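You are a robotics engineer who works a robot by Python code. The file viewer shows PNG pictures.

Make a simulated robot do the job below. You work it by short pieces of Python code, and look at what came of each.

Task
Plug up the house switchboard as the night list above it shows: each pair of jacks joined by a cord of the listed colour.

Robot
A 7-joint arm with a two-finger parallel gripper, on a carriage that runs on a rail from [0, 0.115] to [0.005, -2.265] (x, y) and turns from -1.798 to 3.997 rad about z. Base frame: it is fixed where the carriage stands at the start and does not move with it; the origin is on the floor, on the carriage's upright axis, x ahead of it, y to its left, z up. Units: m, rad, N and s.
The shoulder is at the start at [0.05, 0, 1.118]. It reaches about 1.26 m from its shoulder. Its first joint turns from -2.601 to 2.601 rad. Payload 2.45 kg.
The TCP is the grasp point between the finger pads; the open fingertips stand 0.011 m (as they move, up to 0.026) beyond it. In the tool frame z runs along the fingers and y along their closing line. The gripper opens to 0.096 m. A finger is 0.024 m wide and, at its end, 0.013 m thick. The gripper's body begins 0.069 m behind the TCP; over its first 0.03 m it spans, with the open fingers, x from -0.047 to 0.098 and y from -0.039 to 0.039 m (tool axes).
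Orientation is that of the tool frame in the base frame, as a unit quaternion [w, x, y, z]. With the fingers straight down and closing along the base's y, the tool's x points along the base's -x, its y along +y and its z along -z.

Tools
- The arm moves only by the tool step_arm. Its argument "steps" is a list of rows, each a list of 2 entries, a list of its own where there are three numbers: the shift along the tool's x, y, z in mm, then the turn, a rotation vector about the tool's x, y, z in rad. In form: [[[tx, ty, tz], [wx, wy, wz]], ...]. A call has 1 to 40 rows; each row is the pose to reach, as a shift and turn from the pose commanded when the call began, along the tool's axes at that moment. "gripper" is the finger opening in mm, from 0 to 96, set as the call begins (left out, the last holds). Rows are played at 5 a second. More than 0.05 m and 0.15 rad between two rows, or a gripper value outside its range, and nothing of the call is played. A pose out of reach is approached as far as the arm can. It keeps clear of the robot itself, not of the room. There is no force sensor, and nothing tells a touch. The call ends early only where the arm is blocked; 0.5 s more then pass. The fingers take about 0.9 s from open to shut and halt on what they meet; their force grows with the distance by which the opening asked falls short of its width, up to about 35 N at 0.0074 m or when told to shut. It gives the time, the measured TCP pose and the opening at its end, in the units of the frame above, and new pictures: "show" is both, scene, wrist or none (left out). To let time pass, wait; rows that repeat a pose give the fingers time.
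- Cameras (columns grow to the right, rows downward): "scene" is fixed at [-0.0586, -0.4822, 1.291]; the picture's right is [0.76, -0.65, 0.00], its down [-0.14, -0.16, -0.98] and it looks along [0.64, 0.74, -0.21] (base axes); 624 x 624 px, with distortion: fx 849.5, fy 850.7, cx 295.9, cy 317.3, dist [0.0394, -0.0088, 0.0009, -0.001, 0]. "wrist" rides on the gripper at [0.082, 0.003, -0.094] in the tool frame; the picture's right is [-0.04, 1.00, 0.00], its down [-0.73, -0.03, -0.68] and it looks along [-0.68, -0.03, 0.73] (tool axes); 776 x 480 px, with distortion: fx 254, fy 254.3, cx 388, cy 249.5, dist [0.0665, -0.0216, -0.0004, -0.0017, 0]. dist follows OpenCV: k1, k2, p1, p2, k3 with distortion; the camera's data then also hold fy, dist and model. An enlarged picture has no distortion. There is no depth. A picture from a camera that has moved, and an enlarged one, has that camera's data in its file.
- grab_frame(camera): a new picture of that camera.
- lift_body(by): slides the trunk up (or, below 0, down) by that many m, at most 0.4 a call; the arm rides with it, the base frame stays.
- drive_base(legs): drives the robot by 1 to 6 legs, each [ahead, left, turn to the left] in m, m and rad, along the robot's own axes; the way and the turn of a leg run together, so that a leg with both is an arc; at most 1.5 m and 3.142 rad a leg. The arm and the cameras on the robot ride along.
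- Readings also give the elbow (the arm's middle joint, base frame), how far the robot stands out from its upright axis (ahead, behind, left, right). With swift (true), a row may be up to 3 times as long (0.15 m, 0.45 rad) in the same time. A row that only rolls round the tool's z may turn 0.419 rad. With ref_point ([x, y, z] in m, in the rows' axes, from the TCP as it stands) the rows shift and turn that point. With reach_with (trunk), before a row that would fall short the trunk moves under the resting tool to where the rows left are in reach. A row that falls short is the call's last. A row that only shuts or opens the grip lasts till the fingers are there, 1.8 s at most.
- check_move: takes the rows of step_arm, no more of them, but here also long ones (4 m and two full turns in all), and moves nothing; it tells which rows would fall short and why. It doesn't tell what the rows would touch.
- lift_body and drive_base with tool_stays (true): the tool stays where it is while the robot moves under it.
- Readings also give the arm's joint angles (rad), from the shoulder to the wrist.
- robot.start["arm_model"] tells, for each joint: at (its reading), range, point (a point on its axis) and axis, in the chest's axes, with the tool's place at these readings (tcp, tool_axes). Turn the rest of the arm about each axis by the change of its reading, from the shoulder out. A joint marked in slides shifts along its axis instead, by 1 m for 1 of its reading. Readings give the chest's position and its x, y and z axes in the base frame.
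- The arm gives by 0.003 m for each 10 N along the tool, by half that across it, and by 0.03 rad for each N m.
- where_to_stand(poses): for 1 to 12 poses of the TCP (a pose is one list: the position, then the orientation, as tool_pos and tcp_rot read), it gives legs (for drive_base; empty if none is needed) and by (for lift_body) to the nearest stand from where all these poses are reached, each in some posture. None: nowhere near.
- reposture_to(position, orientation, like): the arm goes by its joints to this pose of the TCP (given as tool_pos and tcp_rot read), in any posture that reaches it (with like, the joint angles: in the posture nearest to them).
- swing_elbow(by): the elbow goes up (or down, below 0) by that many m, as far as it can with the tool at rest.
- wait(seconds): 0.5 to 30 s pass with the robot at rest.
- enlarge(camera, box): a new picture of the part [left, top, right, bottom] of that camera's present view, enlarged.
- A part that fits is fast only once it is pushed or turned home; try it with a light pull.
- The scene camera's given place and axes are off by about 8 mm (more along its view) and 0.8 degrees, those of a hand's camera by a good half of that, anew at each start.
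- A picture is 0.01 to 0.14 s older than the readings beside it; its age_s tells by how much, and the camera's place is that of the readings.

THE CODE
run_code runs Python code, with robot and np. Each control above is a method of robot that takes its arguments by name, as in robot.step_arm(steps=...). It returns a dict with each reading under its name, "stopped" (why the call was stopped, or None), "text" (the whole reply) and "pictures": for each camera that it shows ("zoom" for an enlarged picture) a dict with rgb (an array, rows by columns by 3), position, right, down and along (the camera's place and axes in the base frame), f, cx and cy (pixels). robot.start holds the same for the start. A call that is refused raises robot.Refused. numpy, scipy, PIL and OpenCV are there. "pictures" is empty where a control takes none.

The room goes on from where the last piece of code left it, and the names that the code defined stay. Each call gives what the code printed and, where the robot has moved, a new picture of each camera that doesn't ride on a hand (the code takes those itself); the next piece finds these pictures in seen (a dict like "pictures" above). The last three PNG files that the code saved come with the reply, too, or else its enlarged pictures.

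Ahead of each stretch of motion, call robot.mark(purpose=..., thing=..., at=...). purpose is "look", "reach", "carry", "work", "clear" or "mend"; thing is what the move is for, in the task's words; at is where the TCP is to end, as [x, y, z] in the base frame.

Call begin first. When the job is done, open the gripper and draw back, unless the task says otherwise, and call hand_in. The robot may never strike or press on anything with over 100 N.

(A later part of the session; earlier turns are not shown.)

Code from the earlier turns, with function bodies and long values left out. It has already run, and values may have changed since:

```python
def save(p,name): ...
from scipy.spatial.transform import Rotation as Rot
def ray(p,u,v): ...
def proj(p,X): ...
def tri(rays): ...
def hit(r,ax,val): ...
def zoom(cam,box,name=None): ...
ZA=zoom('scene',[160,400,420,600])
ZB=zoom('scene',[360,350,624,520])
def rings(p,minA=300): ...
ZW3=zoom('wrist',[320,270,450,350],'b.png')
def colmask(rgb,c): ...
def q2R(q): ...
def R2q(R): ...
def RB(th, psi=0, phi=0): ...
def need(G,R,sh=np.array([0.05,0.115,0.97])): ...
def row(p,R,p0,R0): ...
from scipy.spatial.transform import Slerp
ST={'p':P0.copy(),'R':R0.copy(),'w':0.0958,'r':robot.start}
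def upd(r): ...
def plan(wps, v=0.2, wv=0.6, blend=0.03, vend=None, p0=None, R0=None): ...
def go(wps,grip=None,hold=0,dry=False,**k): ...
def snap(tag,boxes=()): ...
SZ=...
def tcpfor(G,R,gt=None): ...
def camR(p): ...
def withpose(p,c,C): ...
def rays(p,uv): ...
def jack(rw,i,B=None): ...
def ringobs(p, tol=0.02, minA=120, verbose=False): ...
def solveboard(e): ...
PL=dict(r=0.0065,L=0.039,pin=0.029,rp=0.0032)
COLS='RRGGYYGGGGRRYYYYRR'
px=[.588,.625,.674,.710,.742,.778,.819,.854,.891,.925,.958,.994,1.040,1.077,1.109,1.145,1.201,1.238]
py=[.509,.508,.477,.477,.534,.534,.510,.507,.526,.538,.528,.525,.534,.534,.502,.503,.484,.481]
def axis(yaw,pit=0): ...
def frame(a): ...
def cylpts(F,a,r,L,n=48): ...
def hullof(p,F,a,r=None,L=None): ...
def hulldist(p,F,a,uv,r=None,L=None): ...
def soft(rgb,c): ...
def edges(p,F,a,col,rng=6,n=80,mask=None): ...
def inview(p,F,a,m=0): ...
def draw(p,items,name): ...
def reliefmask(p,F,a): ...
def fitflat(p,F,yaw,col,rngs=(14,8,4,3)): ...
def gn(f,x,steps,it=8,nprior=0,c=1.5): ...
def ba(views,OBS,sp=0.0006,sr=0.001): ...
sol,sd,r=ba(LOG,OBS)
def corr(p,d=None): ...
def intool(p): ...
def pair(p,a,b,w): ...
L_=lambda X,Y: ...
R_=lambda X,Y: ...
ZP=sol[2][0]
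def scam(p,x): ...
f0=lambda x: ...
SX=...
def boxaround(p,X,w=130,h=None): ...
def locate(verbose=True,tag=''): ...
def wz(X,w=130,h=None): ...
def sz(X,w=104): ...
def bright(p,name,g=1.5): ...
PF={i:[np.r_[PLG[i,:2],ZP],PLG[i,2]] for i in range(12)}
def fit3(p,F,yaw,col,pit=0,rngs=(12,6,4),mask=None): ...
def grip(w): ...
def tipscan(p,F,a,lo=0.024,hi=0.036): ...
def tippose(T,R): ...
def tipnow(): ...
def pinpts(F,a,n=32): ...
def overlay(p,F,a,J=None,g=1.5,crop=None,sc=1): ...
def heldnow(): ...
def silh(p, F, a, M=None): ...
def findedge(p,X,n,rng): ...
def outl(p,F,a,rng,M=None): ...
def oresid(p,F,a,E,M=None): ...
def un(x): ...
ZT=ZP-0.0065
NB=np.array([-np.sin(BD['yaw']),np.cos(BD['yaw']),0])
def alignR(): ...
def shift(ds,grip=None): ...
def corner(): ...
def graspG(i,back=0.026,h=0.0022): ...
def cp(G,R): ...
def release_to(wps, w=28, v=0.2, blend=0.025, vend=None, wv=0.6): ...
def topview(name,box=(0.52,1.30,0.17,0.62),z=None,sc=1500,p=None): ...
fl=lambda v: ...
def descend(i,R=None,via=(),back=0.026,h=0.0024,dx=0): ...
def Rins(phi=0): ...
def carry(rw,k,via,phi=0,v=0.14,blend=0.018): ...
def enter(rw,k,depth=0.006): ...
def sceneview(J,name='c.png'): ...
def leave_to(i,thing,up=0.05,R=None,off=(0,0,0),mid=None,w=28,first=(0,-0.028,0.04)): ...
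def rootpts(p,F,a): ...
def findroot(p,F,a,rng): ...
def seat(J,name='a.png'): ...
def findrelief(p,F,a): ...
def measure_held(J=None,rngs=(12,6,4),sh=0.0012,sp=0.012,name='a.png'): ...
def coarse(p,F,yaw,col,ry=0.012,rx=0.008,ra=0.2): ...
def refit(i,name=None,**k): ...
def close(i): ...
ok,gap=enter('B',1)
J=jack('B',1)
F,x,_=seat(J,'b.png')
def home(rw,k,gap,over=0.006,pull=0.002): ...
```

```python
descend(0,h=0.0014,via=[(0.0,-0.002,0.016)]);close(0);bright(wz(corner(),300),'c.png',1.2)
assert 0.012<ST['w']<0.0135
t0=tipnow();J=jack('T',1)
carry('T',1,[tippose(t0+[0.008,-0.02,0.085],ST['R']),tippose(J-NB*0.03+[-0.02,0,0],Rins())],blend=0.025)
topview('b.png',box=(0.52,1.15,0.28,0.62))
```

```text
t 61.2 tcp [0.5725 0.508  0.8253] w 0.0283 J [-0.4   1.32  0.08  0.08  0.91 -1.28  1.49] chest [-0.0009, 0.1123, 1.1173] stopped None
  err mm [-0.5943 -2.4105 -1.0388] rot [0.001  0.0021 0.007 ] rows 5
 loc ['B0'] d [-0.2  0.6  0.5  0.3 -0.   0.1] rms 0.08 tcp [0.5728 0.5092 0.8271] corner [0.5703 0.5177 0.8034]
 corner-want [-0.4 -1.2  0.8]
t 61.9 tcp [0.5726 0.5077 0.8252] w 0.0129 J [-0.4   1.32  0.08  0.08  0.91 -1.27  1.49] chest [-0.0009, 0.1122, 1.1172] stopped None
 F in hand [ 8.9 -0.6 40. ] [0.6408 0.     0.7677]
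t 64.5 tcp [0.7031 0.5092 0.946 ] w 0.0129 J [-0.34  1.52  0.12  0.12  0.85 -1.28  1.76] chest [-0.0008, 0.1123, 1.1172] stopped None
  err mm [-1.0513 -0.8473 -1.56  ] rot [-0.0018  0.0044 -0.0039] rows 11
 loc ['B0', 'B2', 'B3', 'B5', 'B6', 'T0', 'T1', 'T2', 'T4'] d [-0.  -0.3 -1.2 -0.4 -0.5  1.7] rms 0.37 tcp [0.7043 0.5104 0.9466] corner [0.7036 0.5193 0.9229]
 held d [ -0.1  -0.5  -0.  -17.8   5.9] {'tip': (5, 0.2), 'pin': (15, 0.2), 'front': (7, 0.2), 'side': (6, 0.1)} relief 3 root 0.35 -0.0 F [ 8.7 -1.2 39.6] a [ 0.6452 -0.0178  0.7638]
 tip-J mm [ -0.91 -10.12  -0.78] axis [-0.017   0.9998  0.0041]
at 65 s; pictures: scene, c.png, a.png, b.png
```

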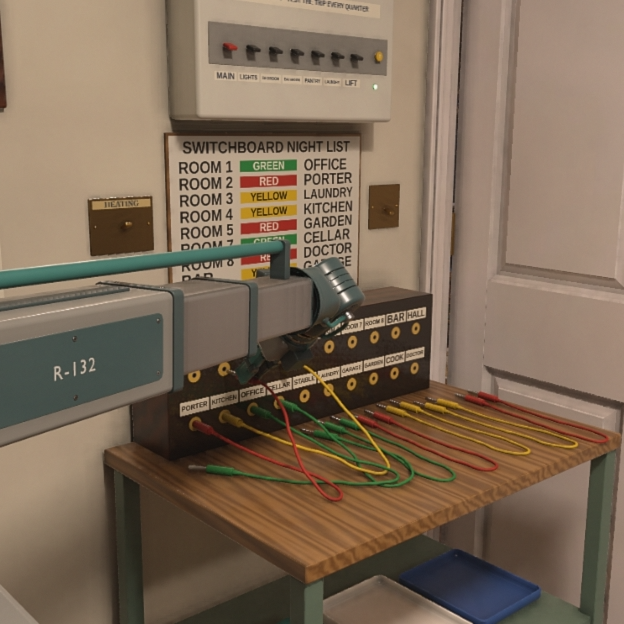

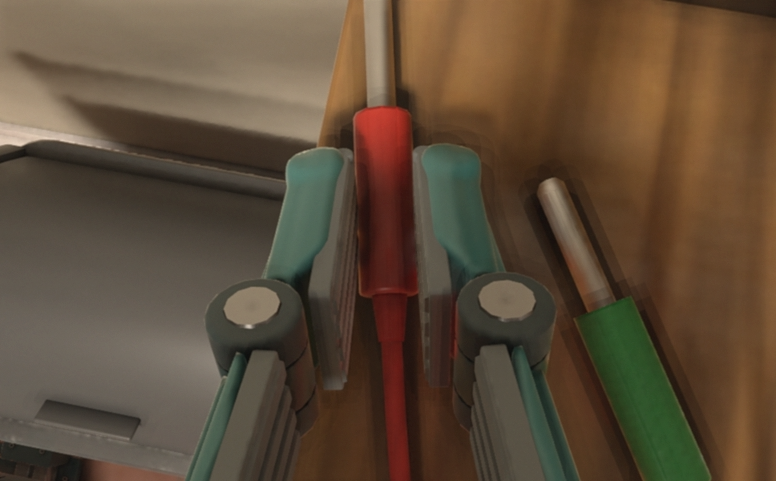

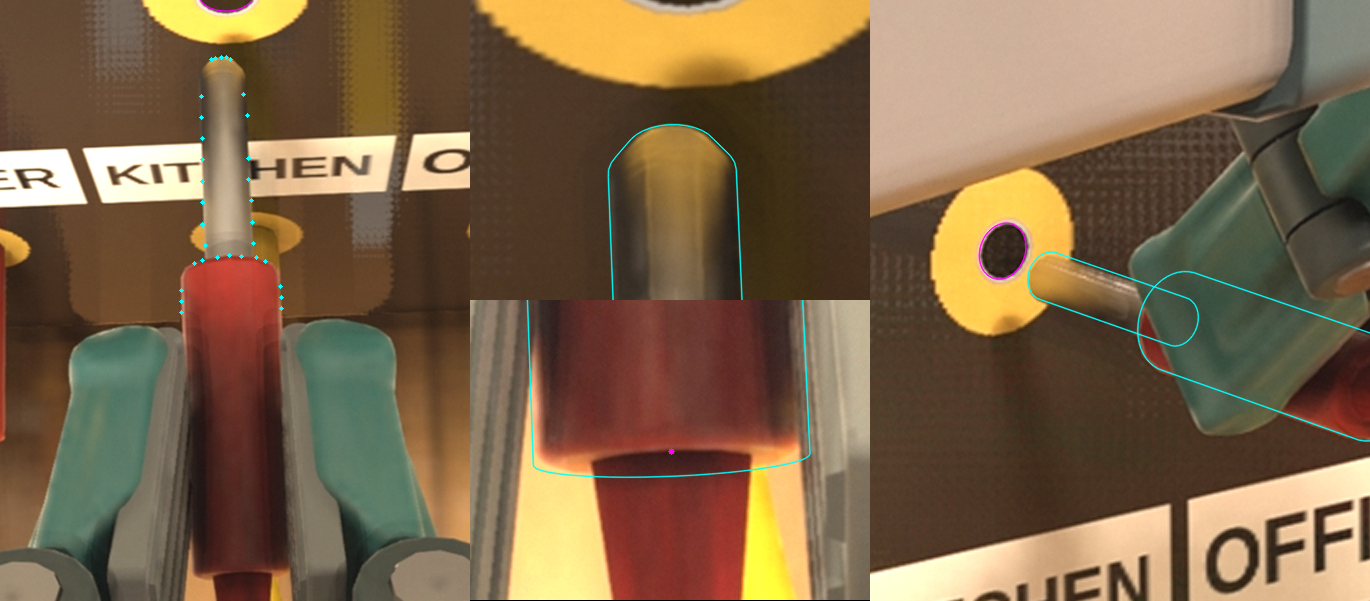

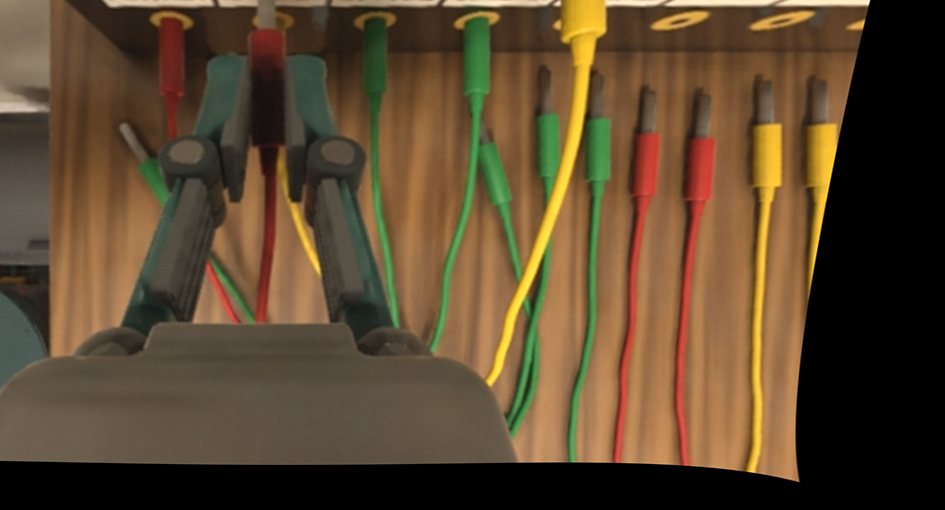

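```python
ok,gap=enter('T',1)
if ok and home('T',1,gap):
    PF[2]=[np.array([0.618,0.512,ZP]),np.radians(-31)]
    R=RB(50,-22);G=graspG(2)
    leave_to(2,'red cord plug in ROOM 2',up=0.06,R=R,first=(0,-0.025,0.035),mid=[cp([G[0]-0.016,G[1]+0.005,0.955],R)],off=(-0.016,0,0))
    bright(wz(G,300),'c.png',1.2)
```

```text
t 65.7 tcp [0.7023 0.5245 0.9476] w 0.0129 J [-0.36  1.52  0.12  0.12  0.85 -1.26  1.79] chest [-0.001, 0.1123, 1.1172] stopped None
 loc ['B0', 'B2', 'B3', 'B5', 'B6', 'T0', 'T1', 'T2'] d [-0.8  0.2 -0.1  0.2 -1.1  0.3] rms 0.48 tcp [0.7045 0.5256 0.9478] corner [0.7039 0.5345 0.9241]
 body front - J mm [  0.26 -24.04   0.32] slip in hand [-0.09 -0.02] res 0.33
 entered 0.02403599447638098
t 66.9 tcp [0.702  0.5473 0.9487] w 0.0129 J [-0.4   1.53  0.12  0.12  0.83 -1.24  1.82] chest [-0.0001, 0.1104, 1.1168] stopped None
 body front - J mm [0.11 0.02 0.33] slip in hand [-0.03 -0.03] res 0.32
t 67.8 tcp [0.7023 0.5482 0.9472] w 0.0129 J [-0.39  1.52  0.12  0.12  0.84 -1.23  1.81] chest [0.0001, 0.1121, 1.1181] stopped None
 body front - J mm [0.08 0.08 0.05] slip in hand [0.01 0.  ] res 0.43
 holds
t 70.9 tcp [0.6205 0.4777 0.8864] w 0.0274 J [-0.33  1.43  0.11  0.11  0.87 -1.52  1.43] chest [0.0003, 0.1119, 1.118] stopped None
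 loc ['B0', 'B3', 'T1'] d [-0.7  2.1 -0.5  0.7  0.6  1.2] rms 0.39 tcp [0.619  0.4809 0.8871] corner [0.6152 0.489  0.8634]
at 71 s; pictures: scene, b.png, a.png, c.png
```

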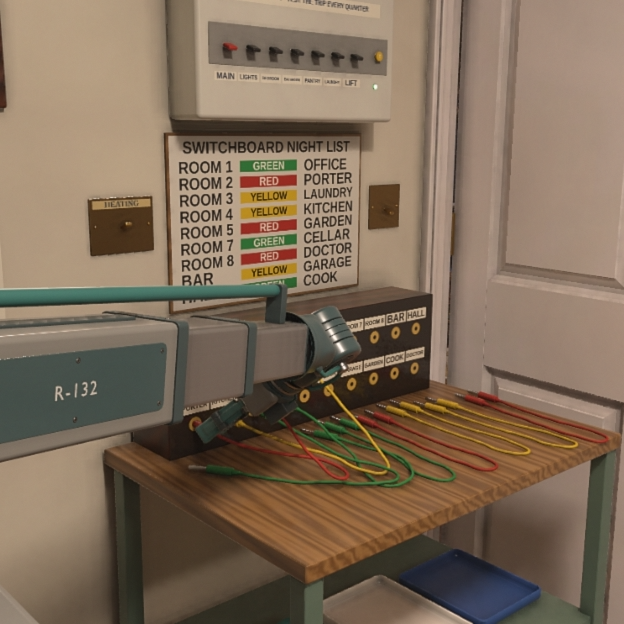

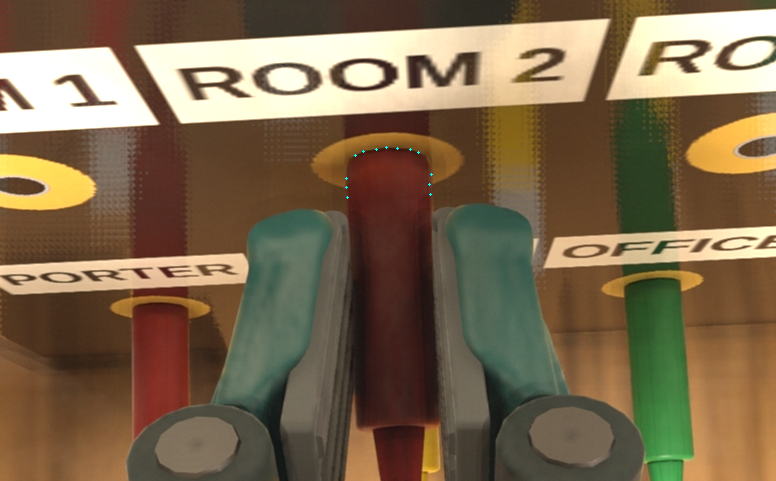

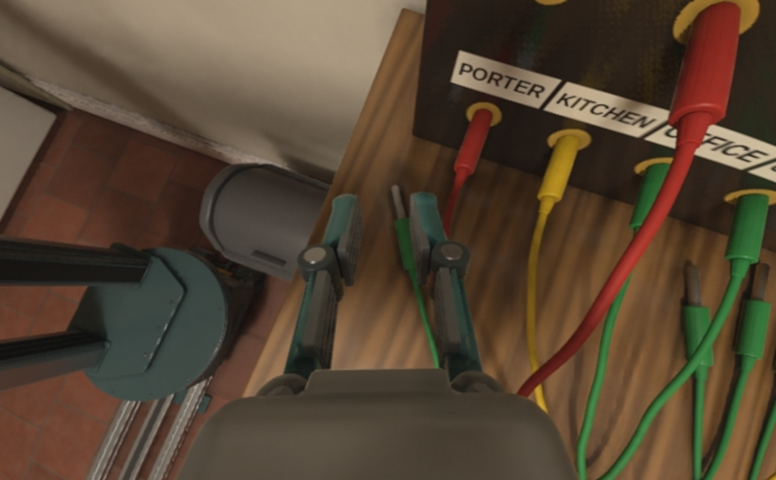

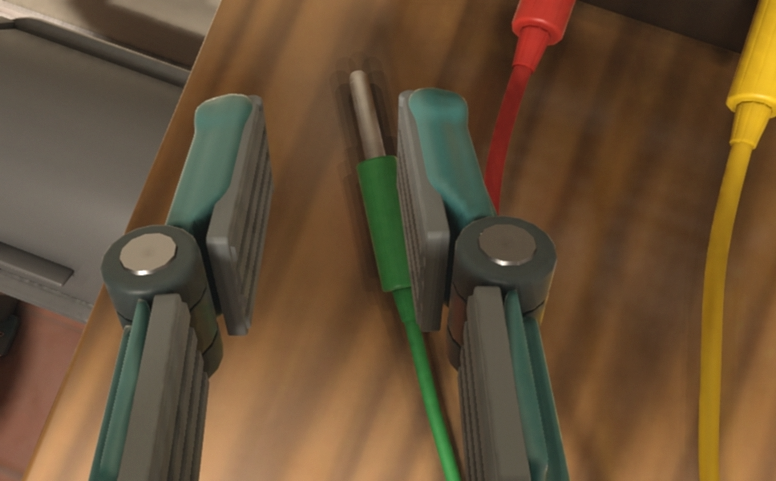

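```python
p=wz(graspG(2),300)
t=hit(ray(p,358,71),2,ZP);rr=hit(ray(p,403,292),2,ZP);yaw=np.arctan2(*(t-rr)[:2]);F=t-axis(yaw)*0.0305;print(t,rr,np.linalg.norm(t-rr),np.degrees(yaw),F)
PF[2]=[F,yaw]
draw(p,[(F,axis(yaw),None)],'b.png')
descend(2,R=RB(50,np.degrees(yaw)+5),h=0.0014,via=[(-0.015,-0.003,0.017),(-0.001,0,0.015)]);bright(wz(corner(),300),'c.png',1.2)
```

```text
[0.6029 0.5366 0.8077] [0.64   0.4758 0.8077] 0.07117822363073574 -31.374511627347847 [0.6188 0.5105 0.8077]
t 72.6 tcp [0.6367 0.4785 0.8266] w 0.0274 J [-0.32  1.35  0.13  0.13  0.86 -1.54  1.32] chest [0.0003, 0.1119, 1.118] stopped None
  err mm [-0.0813 -2.2145  0.2612] rot [ 0.0007  0.0005 -0.0055] rows 6
 loc [] d [0. 0. 0. 0. 0. 0.] rms None tcp [0.6367 0.4791 0.8258] corner [0.6323 0.4868 0.8021]
 corner-want [-0.1 -1.6 -0.5]
at 73 s; pictures: scene, b.png, c.png
```

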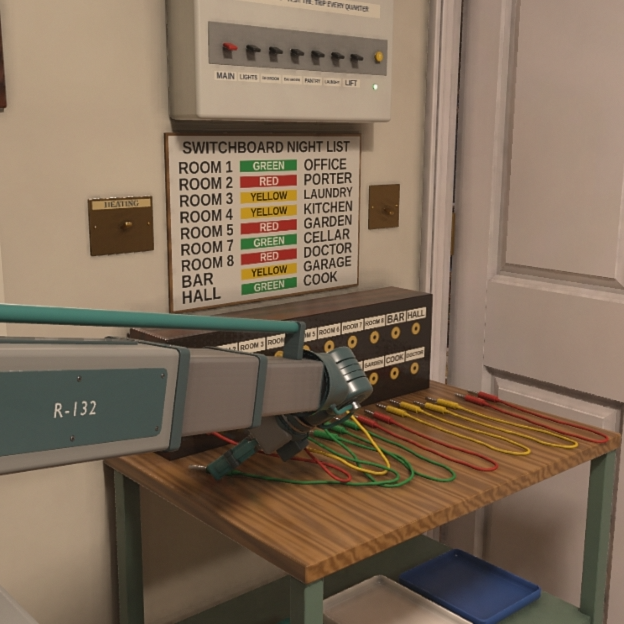

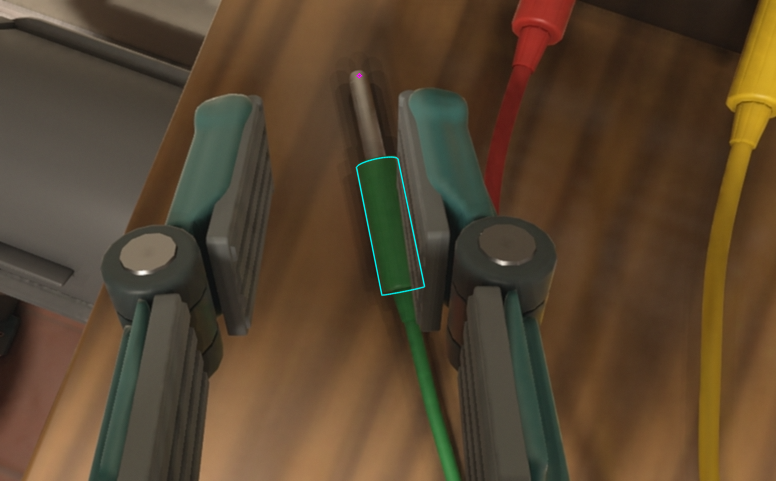

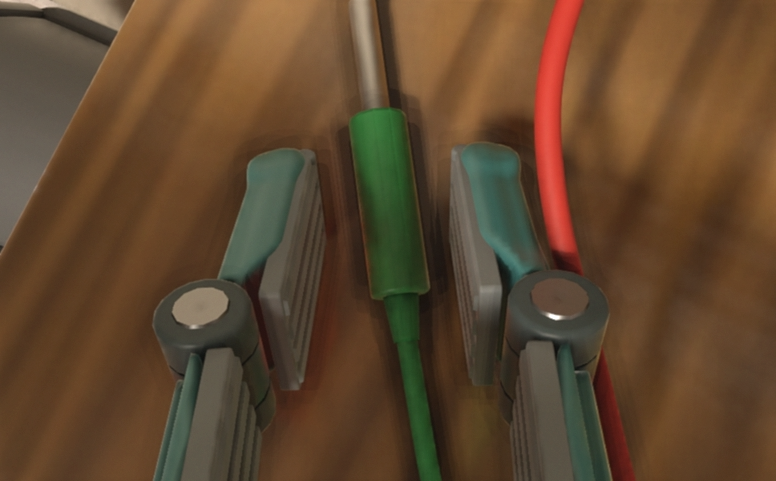

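```python
close(2);assert 0.012<ST['w']<0.0135
t0=tipnow();J=jack('T',0);Rm=Slerp([0,1],Rot.from_matrix([ST['R'],Rins()]))(0.4).as_matrix()
carry('T',0,[tippose(t0+[0.004,0.002,0.08],Rm),tippose(J-NB*0.028+[-0.004,0,0],Rins())],blend=0.02)
topview('b.png',box=(0.52,1.15,0.28,0.62))
```

```text
t 73.3 tcp [0.6366 0.4785 0.8266] w 0.0124 J [-0.32  1.35  0.13  0.13  0.86 -1.54  1.32] chest [0.0003, 0.1119, 1.118] stopped None
 F in hand [ 9.4 -0.6 39.3] [0.6418 0.     0.7668]
t 75.5 tcp [0.6473 0.5106 0.9469] w 0.0124 J [-0.37  1.52  0.09  0.09  0.84 -1.26  1.78] chest [0.0003, 0.1119, 1.118] stopped None
  err mm [-0.7285  0.3674  0.1165] rot [-0.0073 -0.0024  0.0039] rows 8
 loc ['B1', 'B2', 'B3', 'B4', 'T0', 'T1', 'T2'] d [ 0.4  1.8 -0.8  0.8  1.1  2.4] rms 0.35 tcp [0.6481 0.5115 0.9465] corner [0.6474 0.5202 0.9227]
 held d [ -0.1   0.2  -0.7 -12.    0.4] {'tip': (5, 0.3), 'pin': (16, 0.2), 'front': (7, 0.3), 'side': (6, 0.6)} relief 2 root 0.34 0.0 F [ 8.9 -1.  40. ] a [ 0.6421 -0.012   0.7666]
 tip-J mm [-1.07 -8.64 -1.49] axis [-0.0201  0.9998 -0.0066]
at 75 s; pictures: scene, a.png, b.png
```

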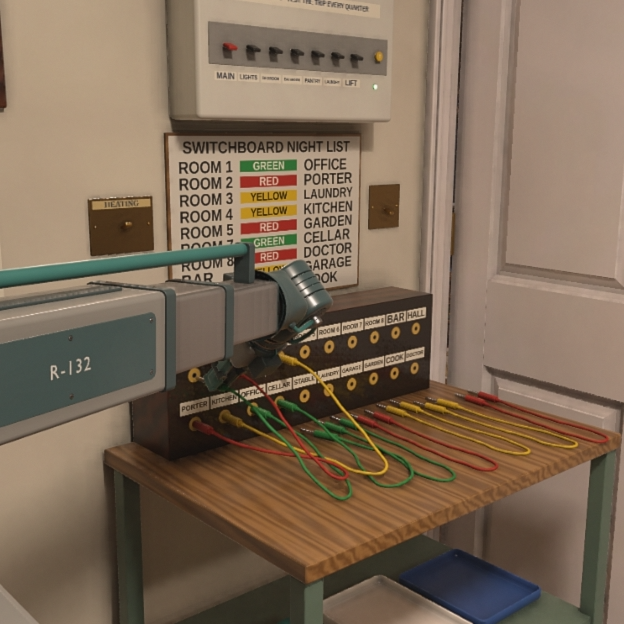

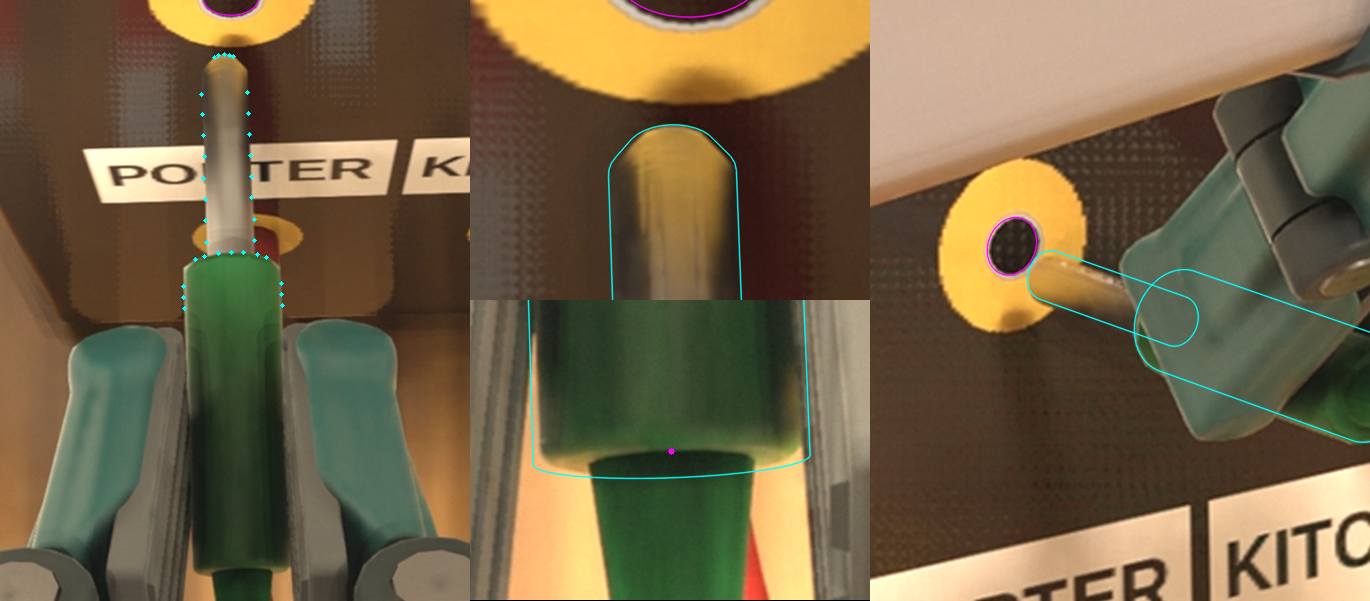

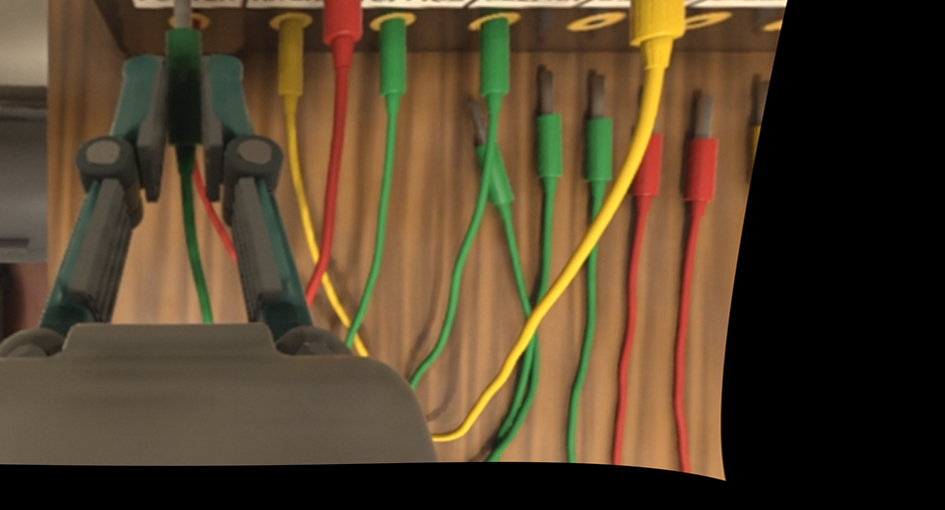

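```python
ok,gap=enter('T',0)
if ok: ok=home('T',0,gap)
q=corr(ZW3,sol[3][0]);old=dict(PL);PL.update(r=0.00625,L=0.040)
for i in range(12,18):
    F=np.array([0.585+(px[i]-0.588)*0.981,py[i]+0.002,ZP]);sc,F1,y1=coarse(q,F,0.0,COLS[i]);o=fitflat(q,F1,y1,COLS[i],(6,4,3));PF[i]=[o[0],o[1]];print(i,o[0],np.degrees(o[1]).round(1),round(sc,1))
    for p in SZ[3:]:
        s_=scam(p,SX)
        if inview(s_,o[0],axis(o[1]),3):
            o2=fitflat(s_,o[0],o[1],COLS[i],(16,8,4))
            if o2: print('    scene',o2[0],np.degrees(o2[1]).round(1))
PL.update(old)
print('table corners',hit(ray(scam(ZB,SX),616,309),2,ZT),hit(ray(scam(ZB,SX),168,183),2,ZT),hit(ray(scam(ZA,SX),352,471),2,ZT),'board right',hit(ray(scam(ZB,SX),165,201),2,ZT))
```

```text
t 76.6 tcp [0.6471 0.5243 0.9475] w 0.0124 J [-0.39  1.52  0.09  0.09  0.85 -1.23  1.8 ] chest [0.0003, 0.112, 1.118] stopped None
 loc ['B1', 'B2', 'B3', 'B4', 'T0', 'T1', 'T2'] d [ 0.3  0.7 -0.6  0.5  1.2 -0.4] rms 0.3 tcp [0.6484 0.5252 0.9479] corner [0.6478 0.5341 0.9242]
 body front - J mm [  0.41 -23.93   0.51] slip in hand [ 0.03 -0.08] res 0.31
 entered 0.023935216903185636
t 77.9 tcp [0.6469 0.5479 0.9484] w 0.0124 J [-0.43  1.52  0.1   0.1   0.83 -1.22  1.83] chest [-0.0012, 0.111, 1.1184] stopped None
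 body front - J mm [-0.14 -0.29  0.98] slip in hand [-0.04 -0.12] res 0.77
t 78.5 tcp [0.6468 0.5477 0.948 ] w 0.0124 J [-0.43  1.52  0.1   0.1   0.84 -1.21  1.82] chest [-0.0004, 0.1118, 1.1181] stopped None
 body front - J mm [ 0.02 -0.21  0.72] slip in hand [ 0.   -0.08] res 0.65
 holds
12 [1.0281 0.536  0.8077] 1.6 19.5
    scene [1.0295 0.5365 0.8077] 0.9
13 [1.0629 0.5357 0.8077] -1.4 19.0
    scene [1.0647 0.5359 0.8077] 0.5
14 [1.0951 0.5033 0.8077] -1.3 18.7
    scene [1.0943 0.5027 0.8077] -3.5
15 [1.1292 0.5058 0.8077] -2.9 18.8
    scene [1.1284 0.5039 0.8077] -4.0
    scene [1.1287 0.5042 0.8077] -3.4
16 [1.1883 0.487  0.8077] 3.7 18.6
    scene [1.1881 0.4855 0.8077] 4.4
17 [1.2241 0.485  0.8077] 3.9 18.3
    scene [1.2244 0.4835 0.8077] 4.8
table corners [1.2441 0.2083 0.8012] [1.2423 0.6204 0.8012] [0.5483 0.2076 0.8012] board right [1.1996 0.5868 0.8012]
at 79 s; pictures: scene, b.png
```

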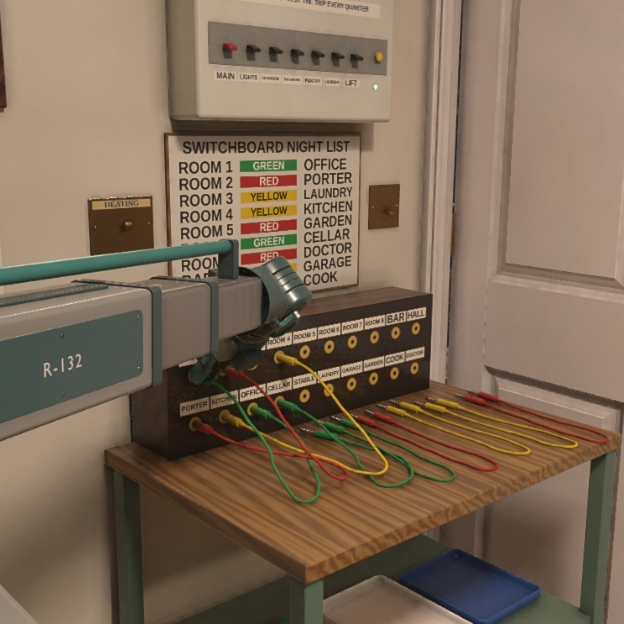

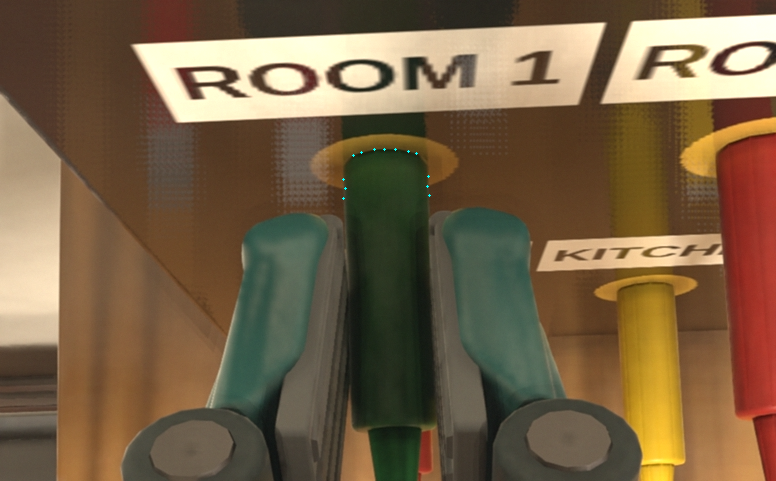

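```python
PF[12]=[np.array([1.0292,0.5363,ZP]),0.015];PF[13]=[np.array([1.0644,0.5358,ZP]),0.005]
PF[14]=[np.array([1.0945,0.5028,ZP]),-0.055];PF[15]=[np.array([1.1287,0.5042,ZP]),-0.06];PF[16]=[np.array([1.1882,0.486,ZP]),0.07];PF[17]=[np.array([1.2243,0.484,ZP]),0.078]
c=corner();G=graspG(12);R=RB(50,1)
robot.mark(purpose='clear',thing='green cord plug in ROOM 1',at=fl(cp(G+[0,-0.006,0.19],R)[0]))
release_to([cp(c+[0,-0.035,0.05],ST['R']),cp(G+[0,-0.006,0.19],R)],v=0.22)
locate();save(ST['full'],'b.png');topview('c.png',box=(0.62,1.30,0.25,0.62))
robot.mark(purpose='reach',thing='yellow cord plug',at=fl(cp(G,R)[0]))
upd(robot.lift_body(by=-0.135));locate();save(ST['full'],'a.png');o=refit(12)
```

```text
t 82.6 tcp [1.0285 0.4916 1.015 ] w 0.0274 J [-0.22  1.61  0.27  0.27  0.86 -1.42  1.75] chest [-0.0001, 0.1118, 1.118] stopped None
 loc ['B0', 'B3', 'B4', 'B5', 'B6', 'B7', 'B8', 'B9', 'T2', 'T4', 'T5', 'T6', 'T7', 'T8', 'T9'] d [ 1.4 -0.4 -0.2 -0.3  0.5 -0.8] rms 0.36 tcp [1.0303 0.4922 1.0156] corner [1.0298 0.501  0.9919]
t 84.6 tcp [1.0278 0.491  0.881 ] w 0.0274 J [-0.22  1.61  0.27  0.27  0.86 -1.42  1.76] chest [-0.0013, 0.1122, 0.9795] stopped None
 loc ['B3', 'B4', 'B5', 'B6', 'B7', 'B8', 'B9'] d [ 1.9  0.9 -0.5  0.2  0.1 -0. ] rms 0.37 tcp [1.0304 0.4919 0.8807] corner [1.03   0.5008 0.8571]
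 plug 12 [1.028  0.5355 0.8077] yaw -0.5 score 27.0 n 73 res 0.43 moved [-1.2 -0.8  0. ]
at 85 s; pictures: scene, b.png, c.png, a.png
```

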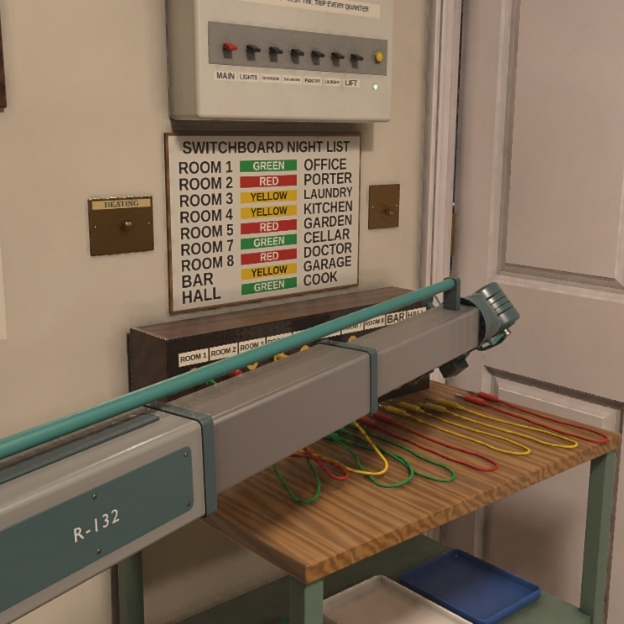

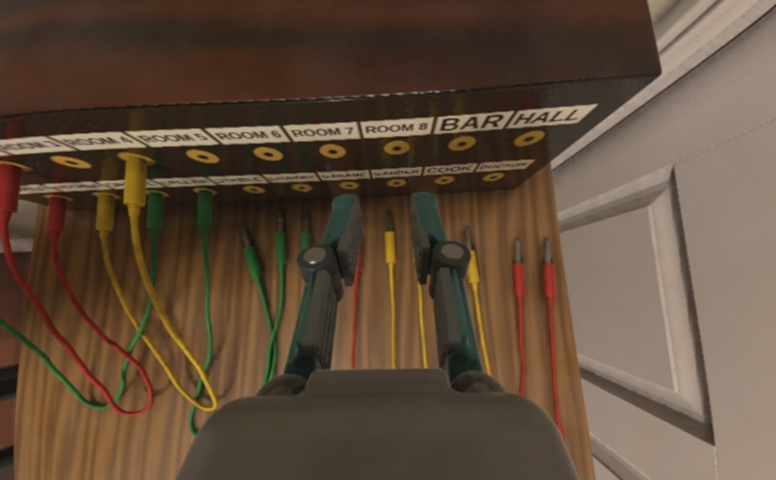

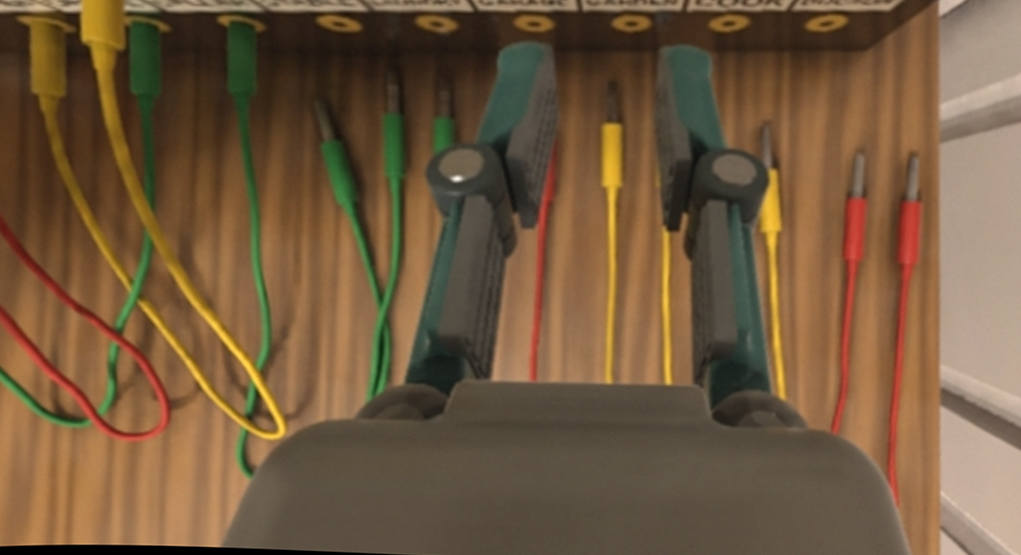

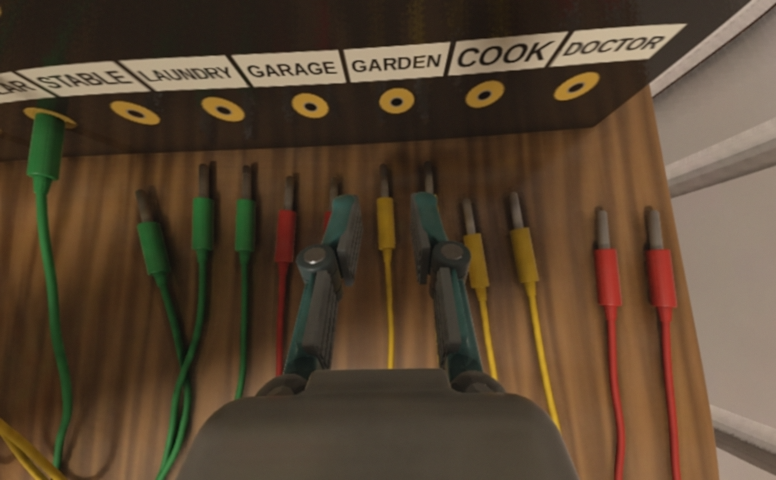

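```python
descend(12,h=0.0014,via=[(0,-0.001,0.016)],dx=-0.001);close(12);bright(wz(corner(),300),'c.png',1.2)
assert 0.012<ST['w']<0.0135
t0=tipnow();J=jack('T',2);R=Rins()
carry('T',2,[tippose(t0+[-0.01,-0.02,0.10],R),tippose([0.90,0.548,0.965],R),tippose([J[0]+0.004,0.552,0.965],R),tippose(J-NB*0.026,R)],blend=0.022,v=0.16)
topview('b.png',box=(0.62,1.30,0.25,0.62))
```

```text
t 86.0 tcp [1.0253 0.4995 0.8263] w 0.0274 J [-0.22  1.56  0.27  0.27  0.87 -1.4   1.7 ] chest [-0.0014, 0.1122, 0.9797] stopped None
  err mm [-2.5634 -1.2204 -0.0388] rot [ 0.0034 -0.0004 -0.0004] rows 5
 loc ['B4', 'B5', 'B6', 'B7', 'B8'] d [ 0.5  1.3 -1.2  0.   1.2 -0.5] rms 0.6 tcp [1.0275 0.5014 0.8261] corner [1.0268 0.5103 0.8024]
 corner-want [-0.4  0.8 -0.2]
t 87.0 tcp [1.0249 0.499  0.8261] w 0.0126 J [-0.22  1.55  0.27  0.27  0.87 -1.4   1.7 ] chest [-0.0015, 0.1121, 0.9796] stopped None
 F in hand [ 8.  -0.6 38.1] [0.6369 0.     0.771 ]
t 90.8 tcp [0.7599 0.5121 0.9457] w 0.0126 J [-0.32  1.71  0.15  0.15  0.83 -1.42  1.88] chest [-0.0012, 0.1122, 0.9796] stopped None
  err mm [-0.3716  0.0632 -1.1005] rot [-0.0037 -0.0026 -0.0024] rows 16
 loc ['B0', 'B3', 'B4', 'B5', 'B6', 'B7', 'T0', 'T1', 'T2', 'T4', 'T5'] d [ 0.4  1.8 -0.4  0.1 -0.5 -1. ] rms 0.41 tcp [0.7609 0.5129 0.9462] corner [0.7603 0.5218 0.9225]
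 held d [ -0.1   0.3  -0.2 -13.1   3.9] {'tip': (5, 0.2), 'pin': (14, 0.2), 'front': (7, 0.5), 'side': (6, 0.2)} relief 3 root 0.33 -0.0 F [ 8.2 -1.  38.5] a [ 0.6398 -0.0131  0.7684]
 tip-J mm [-0.09 -8.88 -0.84] axis [-0.0132  0.9999  0.0005]
at 91 s; pictures: scene, c.png, a.png, b.png
```

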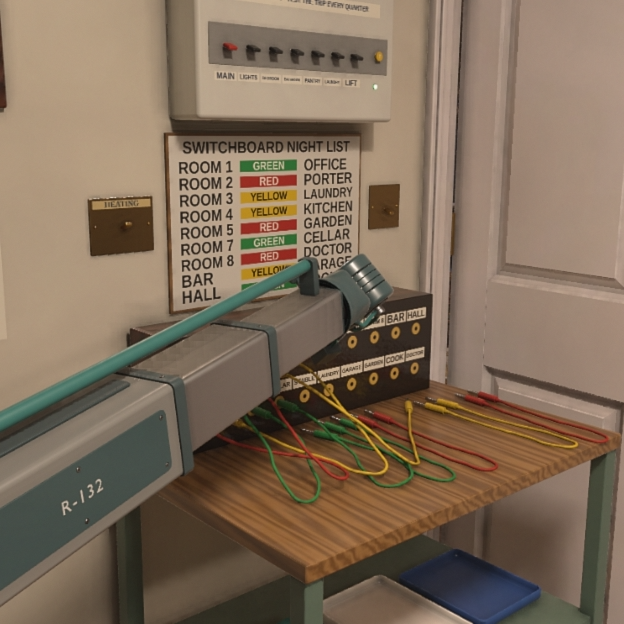

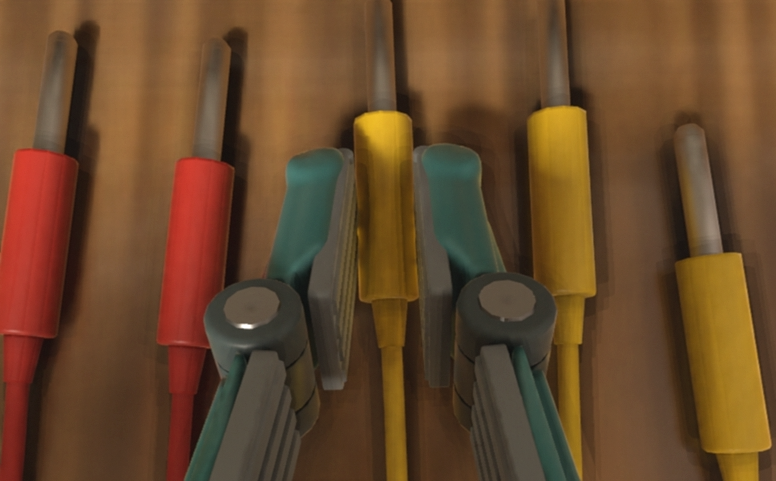

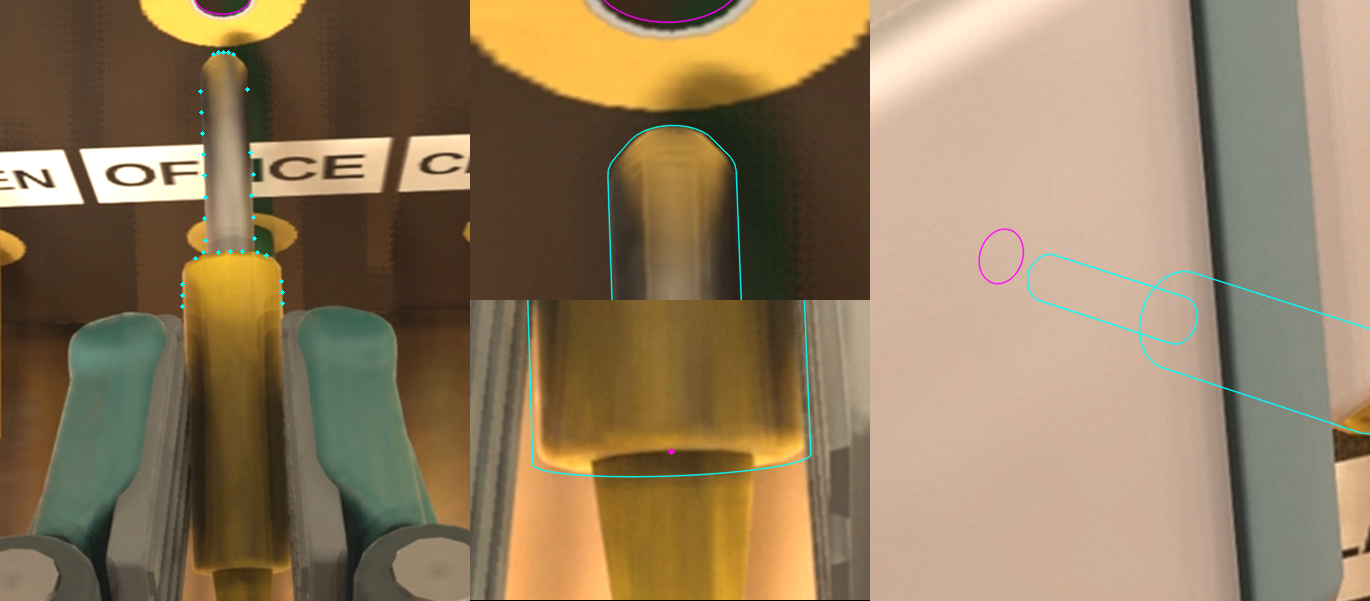

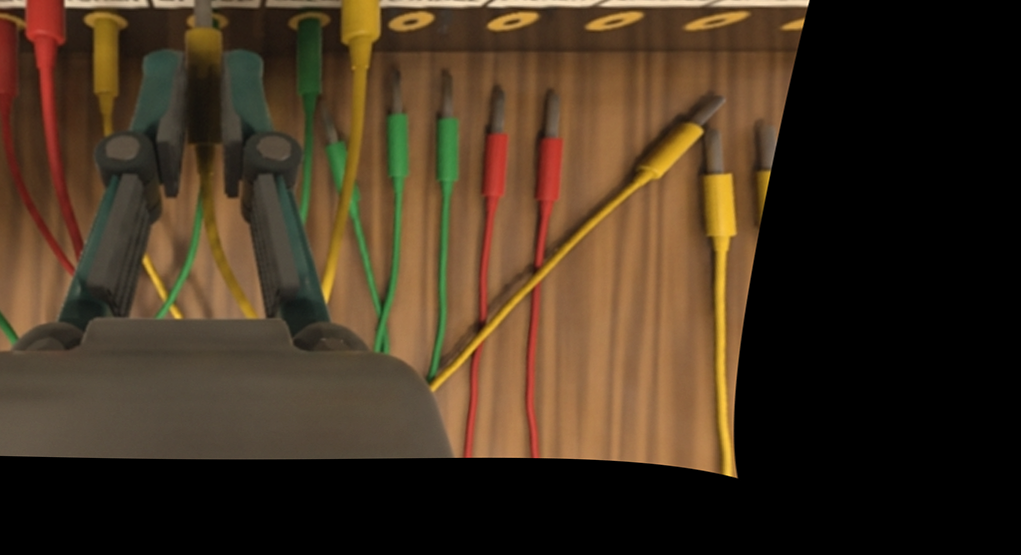

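```python
ok,gap=enter('T',2)
if ok: ok=home('T',2,gap)
topview('c.png',box=(0.62,1.30,0.25,0.62))
PF[13]=[np.array([1.078,0.533,ZP]),np.radians(45)]
p=sz(PF[13][0]);sc,F1,y1=coarse(p,*PF[13],'Y',0.02,0.02,0.3);print(sc,F1,np.degrees(y1));draw(p,[(F1,axis(y1),None)],'a.png')
```

```text
t 92.0 tcp [0.7586 0.5272 0.9478] w 0.0126 J [-0.34  1.71  0.15  0.15  0.82 -1.4   1.9 ] chest [-0.0012, 0.1122, 0.9796] stopped None
 loc ['B0', 'B3', 'B4', 'B5', 'B6', 'B7', 'T0', 'T1', 'T2', 'T4', 'T5'] d [0.3 0.5 0.1 0.3 2.  0.1] rms 0.49 tcp [0.7604 0.5279 0.9475] corner [0.7599 0.5368 0.9238]
 body front - J mm [  0.07 -23.06   0.42] slip in hand [-0.04 -0.09] res 0.51
 entered 0.023055325077297746
t 93.1 tcp [0.7598 0.5499 0.9485] w 0.0126 J [-0.37  1.71  0.15  0.15  0.8  -1.38  1.93] chest [0.0011, 0.1108, 0.9812] stopped None
 body front - J mm [ 0.11 -1.39  0.62] slip in hand [ 0.09 -0.54] res 0.46
 NOT HOME
23.31866398570105 [1.0868 0.5411 0.8077] 48.437746770784926
at 93 s; pictures: scene, b.png, c.png, a.png
```

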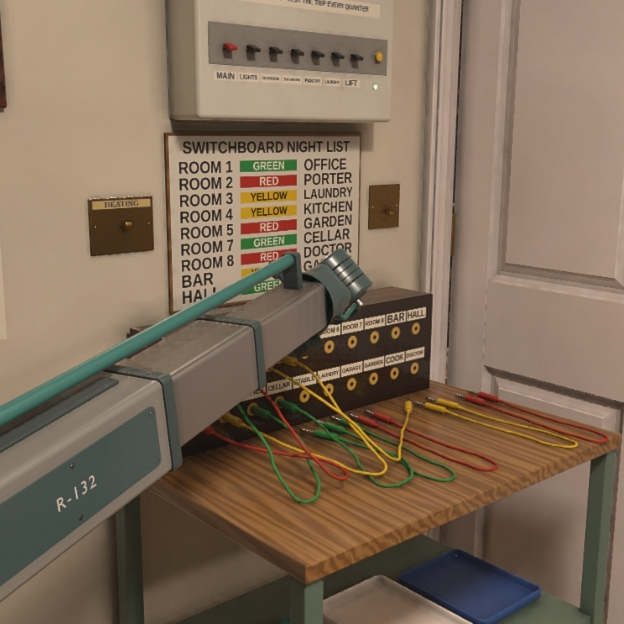

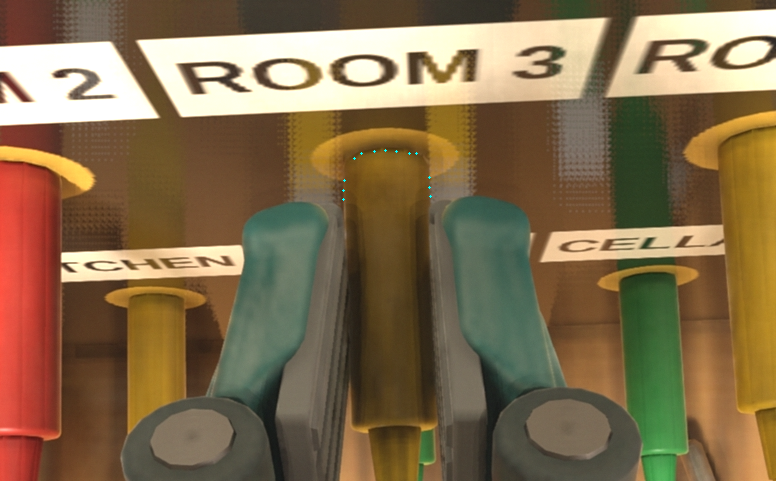

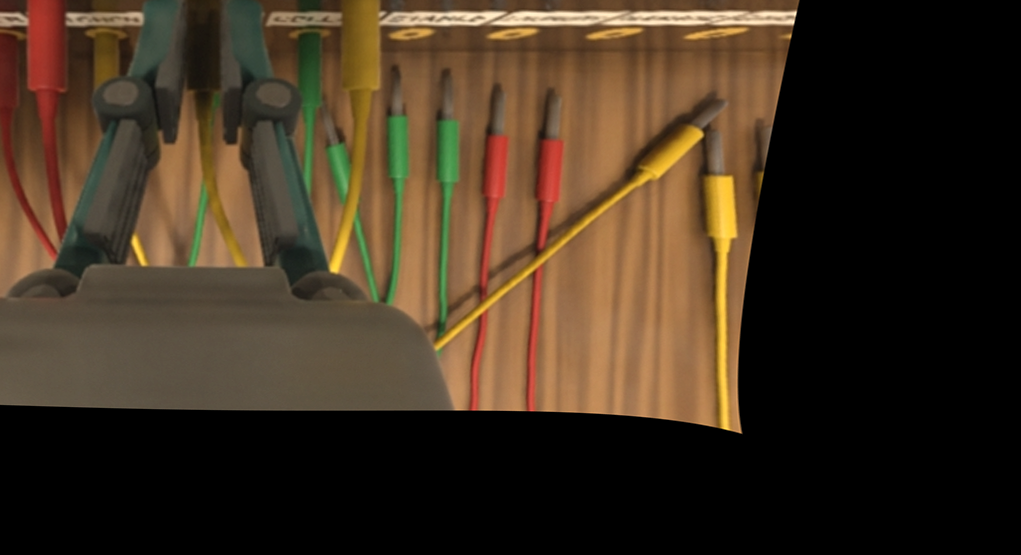

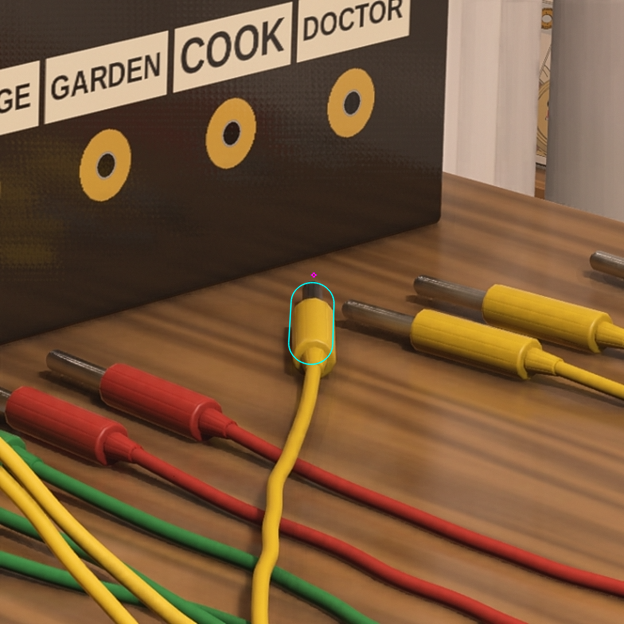

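```python
def finish(rw,k,extra=0.0035,over=0.006,pull=0.002):
    J=jack(rw,k);shift([NB*extra,NB*extra]);locate(verbose=False);F,x,_=seat(J,'b.png')
    if (J-F)@NB>0.0006: print(' NOT HOME');return False
    b=over+extra+pull;shift([-NB*b*0.7,-NB*b,-NB*b]);locate(verbose=False);F,x,_=seat(J,'b.png')
    ok=(J-F)@NB<0.0006;print(' holds' if ok else ' PULLED OUT');return ok
ok=finish('T',2)
```

```text
t 93.6 tcp [0.7598 0.55   0.9486] w 0.0126 J [-0.37  1.71  0.15  0.15  0.8  -1.38  1.93] chest [0.0011, 0.1103, 0.9812] stopped None
 body front - J mm [ 0.07 -0.12  0.59] slip in hand [ 0.03 -0.08] res 0.26
t 94.7 tcp [0.7596 0.5498 0.948 ] w 0.0126 J [-0.37  1.71  0.15  0.15  0.81 -1.38  1.92] chest [0.0001, 0.1127, 0.9806] stopped None
 body front - J mm [-0.03 -0.04  0.35] slip in hand [ 0.11 -0.05] res 0.38
 holds
at 95 s; pictures: scene, b.png
```

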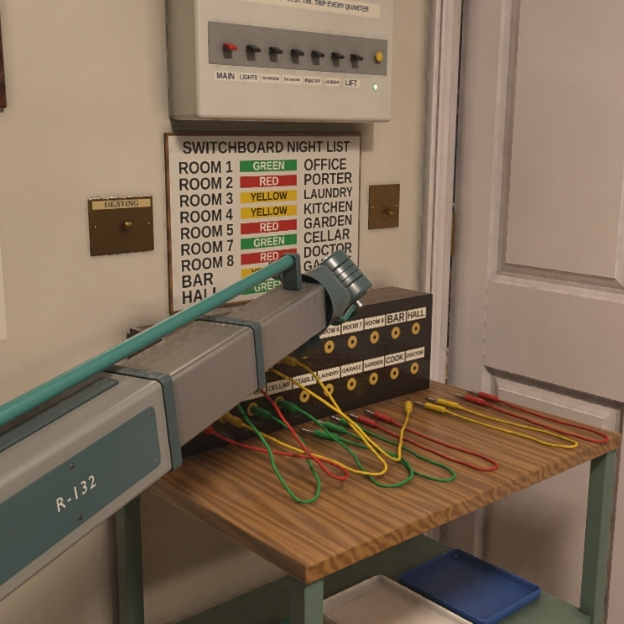

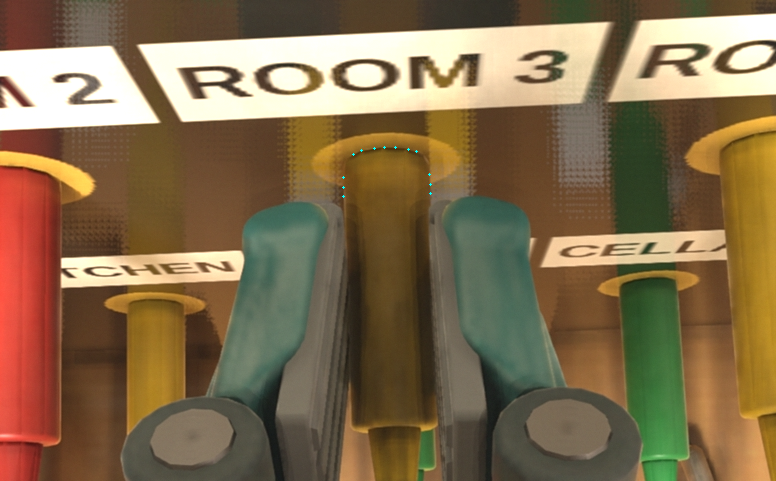

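```python
def home(rw,k,gap,over=0.008,pull=0.002):
    J=jack(rw,k);e=gap+over;n=max(3,int(np.ceil(e/0.008)))
    shift([NB*e*(j+1)/n for j in range(n)]+[NB*e]);locate(verbose=False);F,x,_=seat(J,'b.png')
    if (J-F)@NB>0.0006: print(' not yet home');return finish(rw,k,over=over)
    shift([-NB*(over+pull)*0.7,-NB*(over+pull),-NB*(over+pull)]);locate(verbose=False);F,x,_=seat(J,'b.png')
    ok=(J-F)@NB<0.0006;print(' holds' if ok else ' PULLED OUT');return ok
PF[13]=[np.array([1.074,0.531,ZP]),np.radians(47)]
R=RB(50,47);G=graspG(13)
leave_to(13,'yellow cord plug in ROOM 3',up=0.055,R=R,first=(0,-0.03,0.045),mid=[cp([0.93,0.515,0.975],RB(50,20)),cp([G[0]-0.005,G[1],0.90],R)],off=(0,0,0))
o=refit(13,'c.png')
```

```text
t 98.7 tcp [1.0466 0.5029 0.8803] w 0.0277 J [-0.31  1.61  0.23  0.23  0.45 -0.84  2.54] chest [-0.0, 0.1125, 0.9806] stopped None
 loc ['B5', 'B6', 'B7', 'B8', 'B9', 'T7'] d [ 2.5  1.1 -0.  -0.4 -1.2  0.9] rms 0.5 tcp [1.0503 0.5039 0.8803] corner [1.0564 0.5104 0.8566]
 plug 13 [1.0773 0.532  0.8077] yaw 47.4 score 27.0 n 73 res 0.53 moved [3.3 1.  0. ]
at 99 s; pictures: scene, a.png, c.png
```

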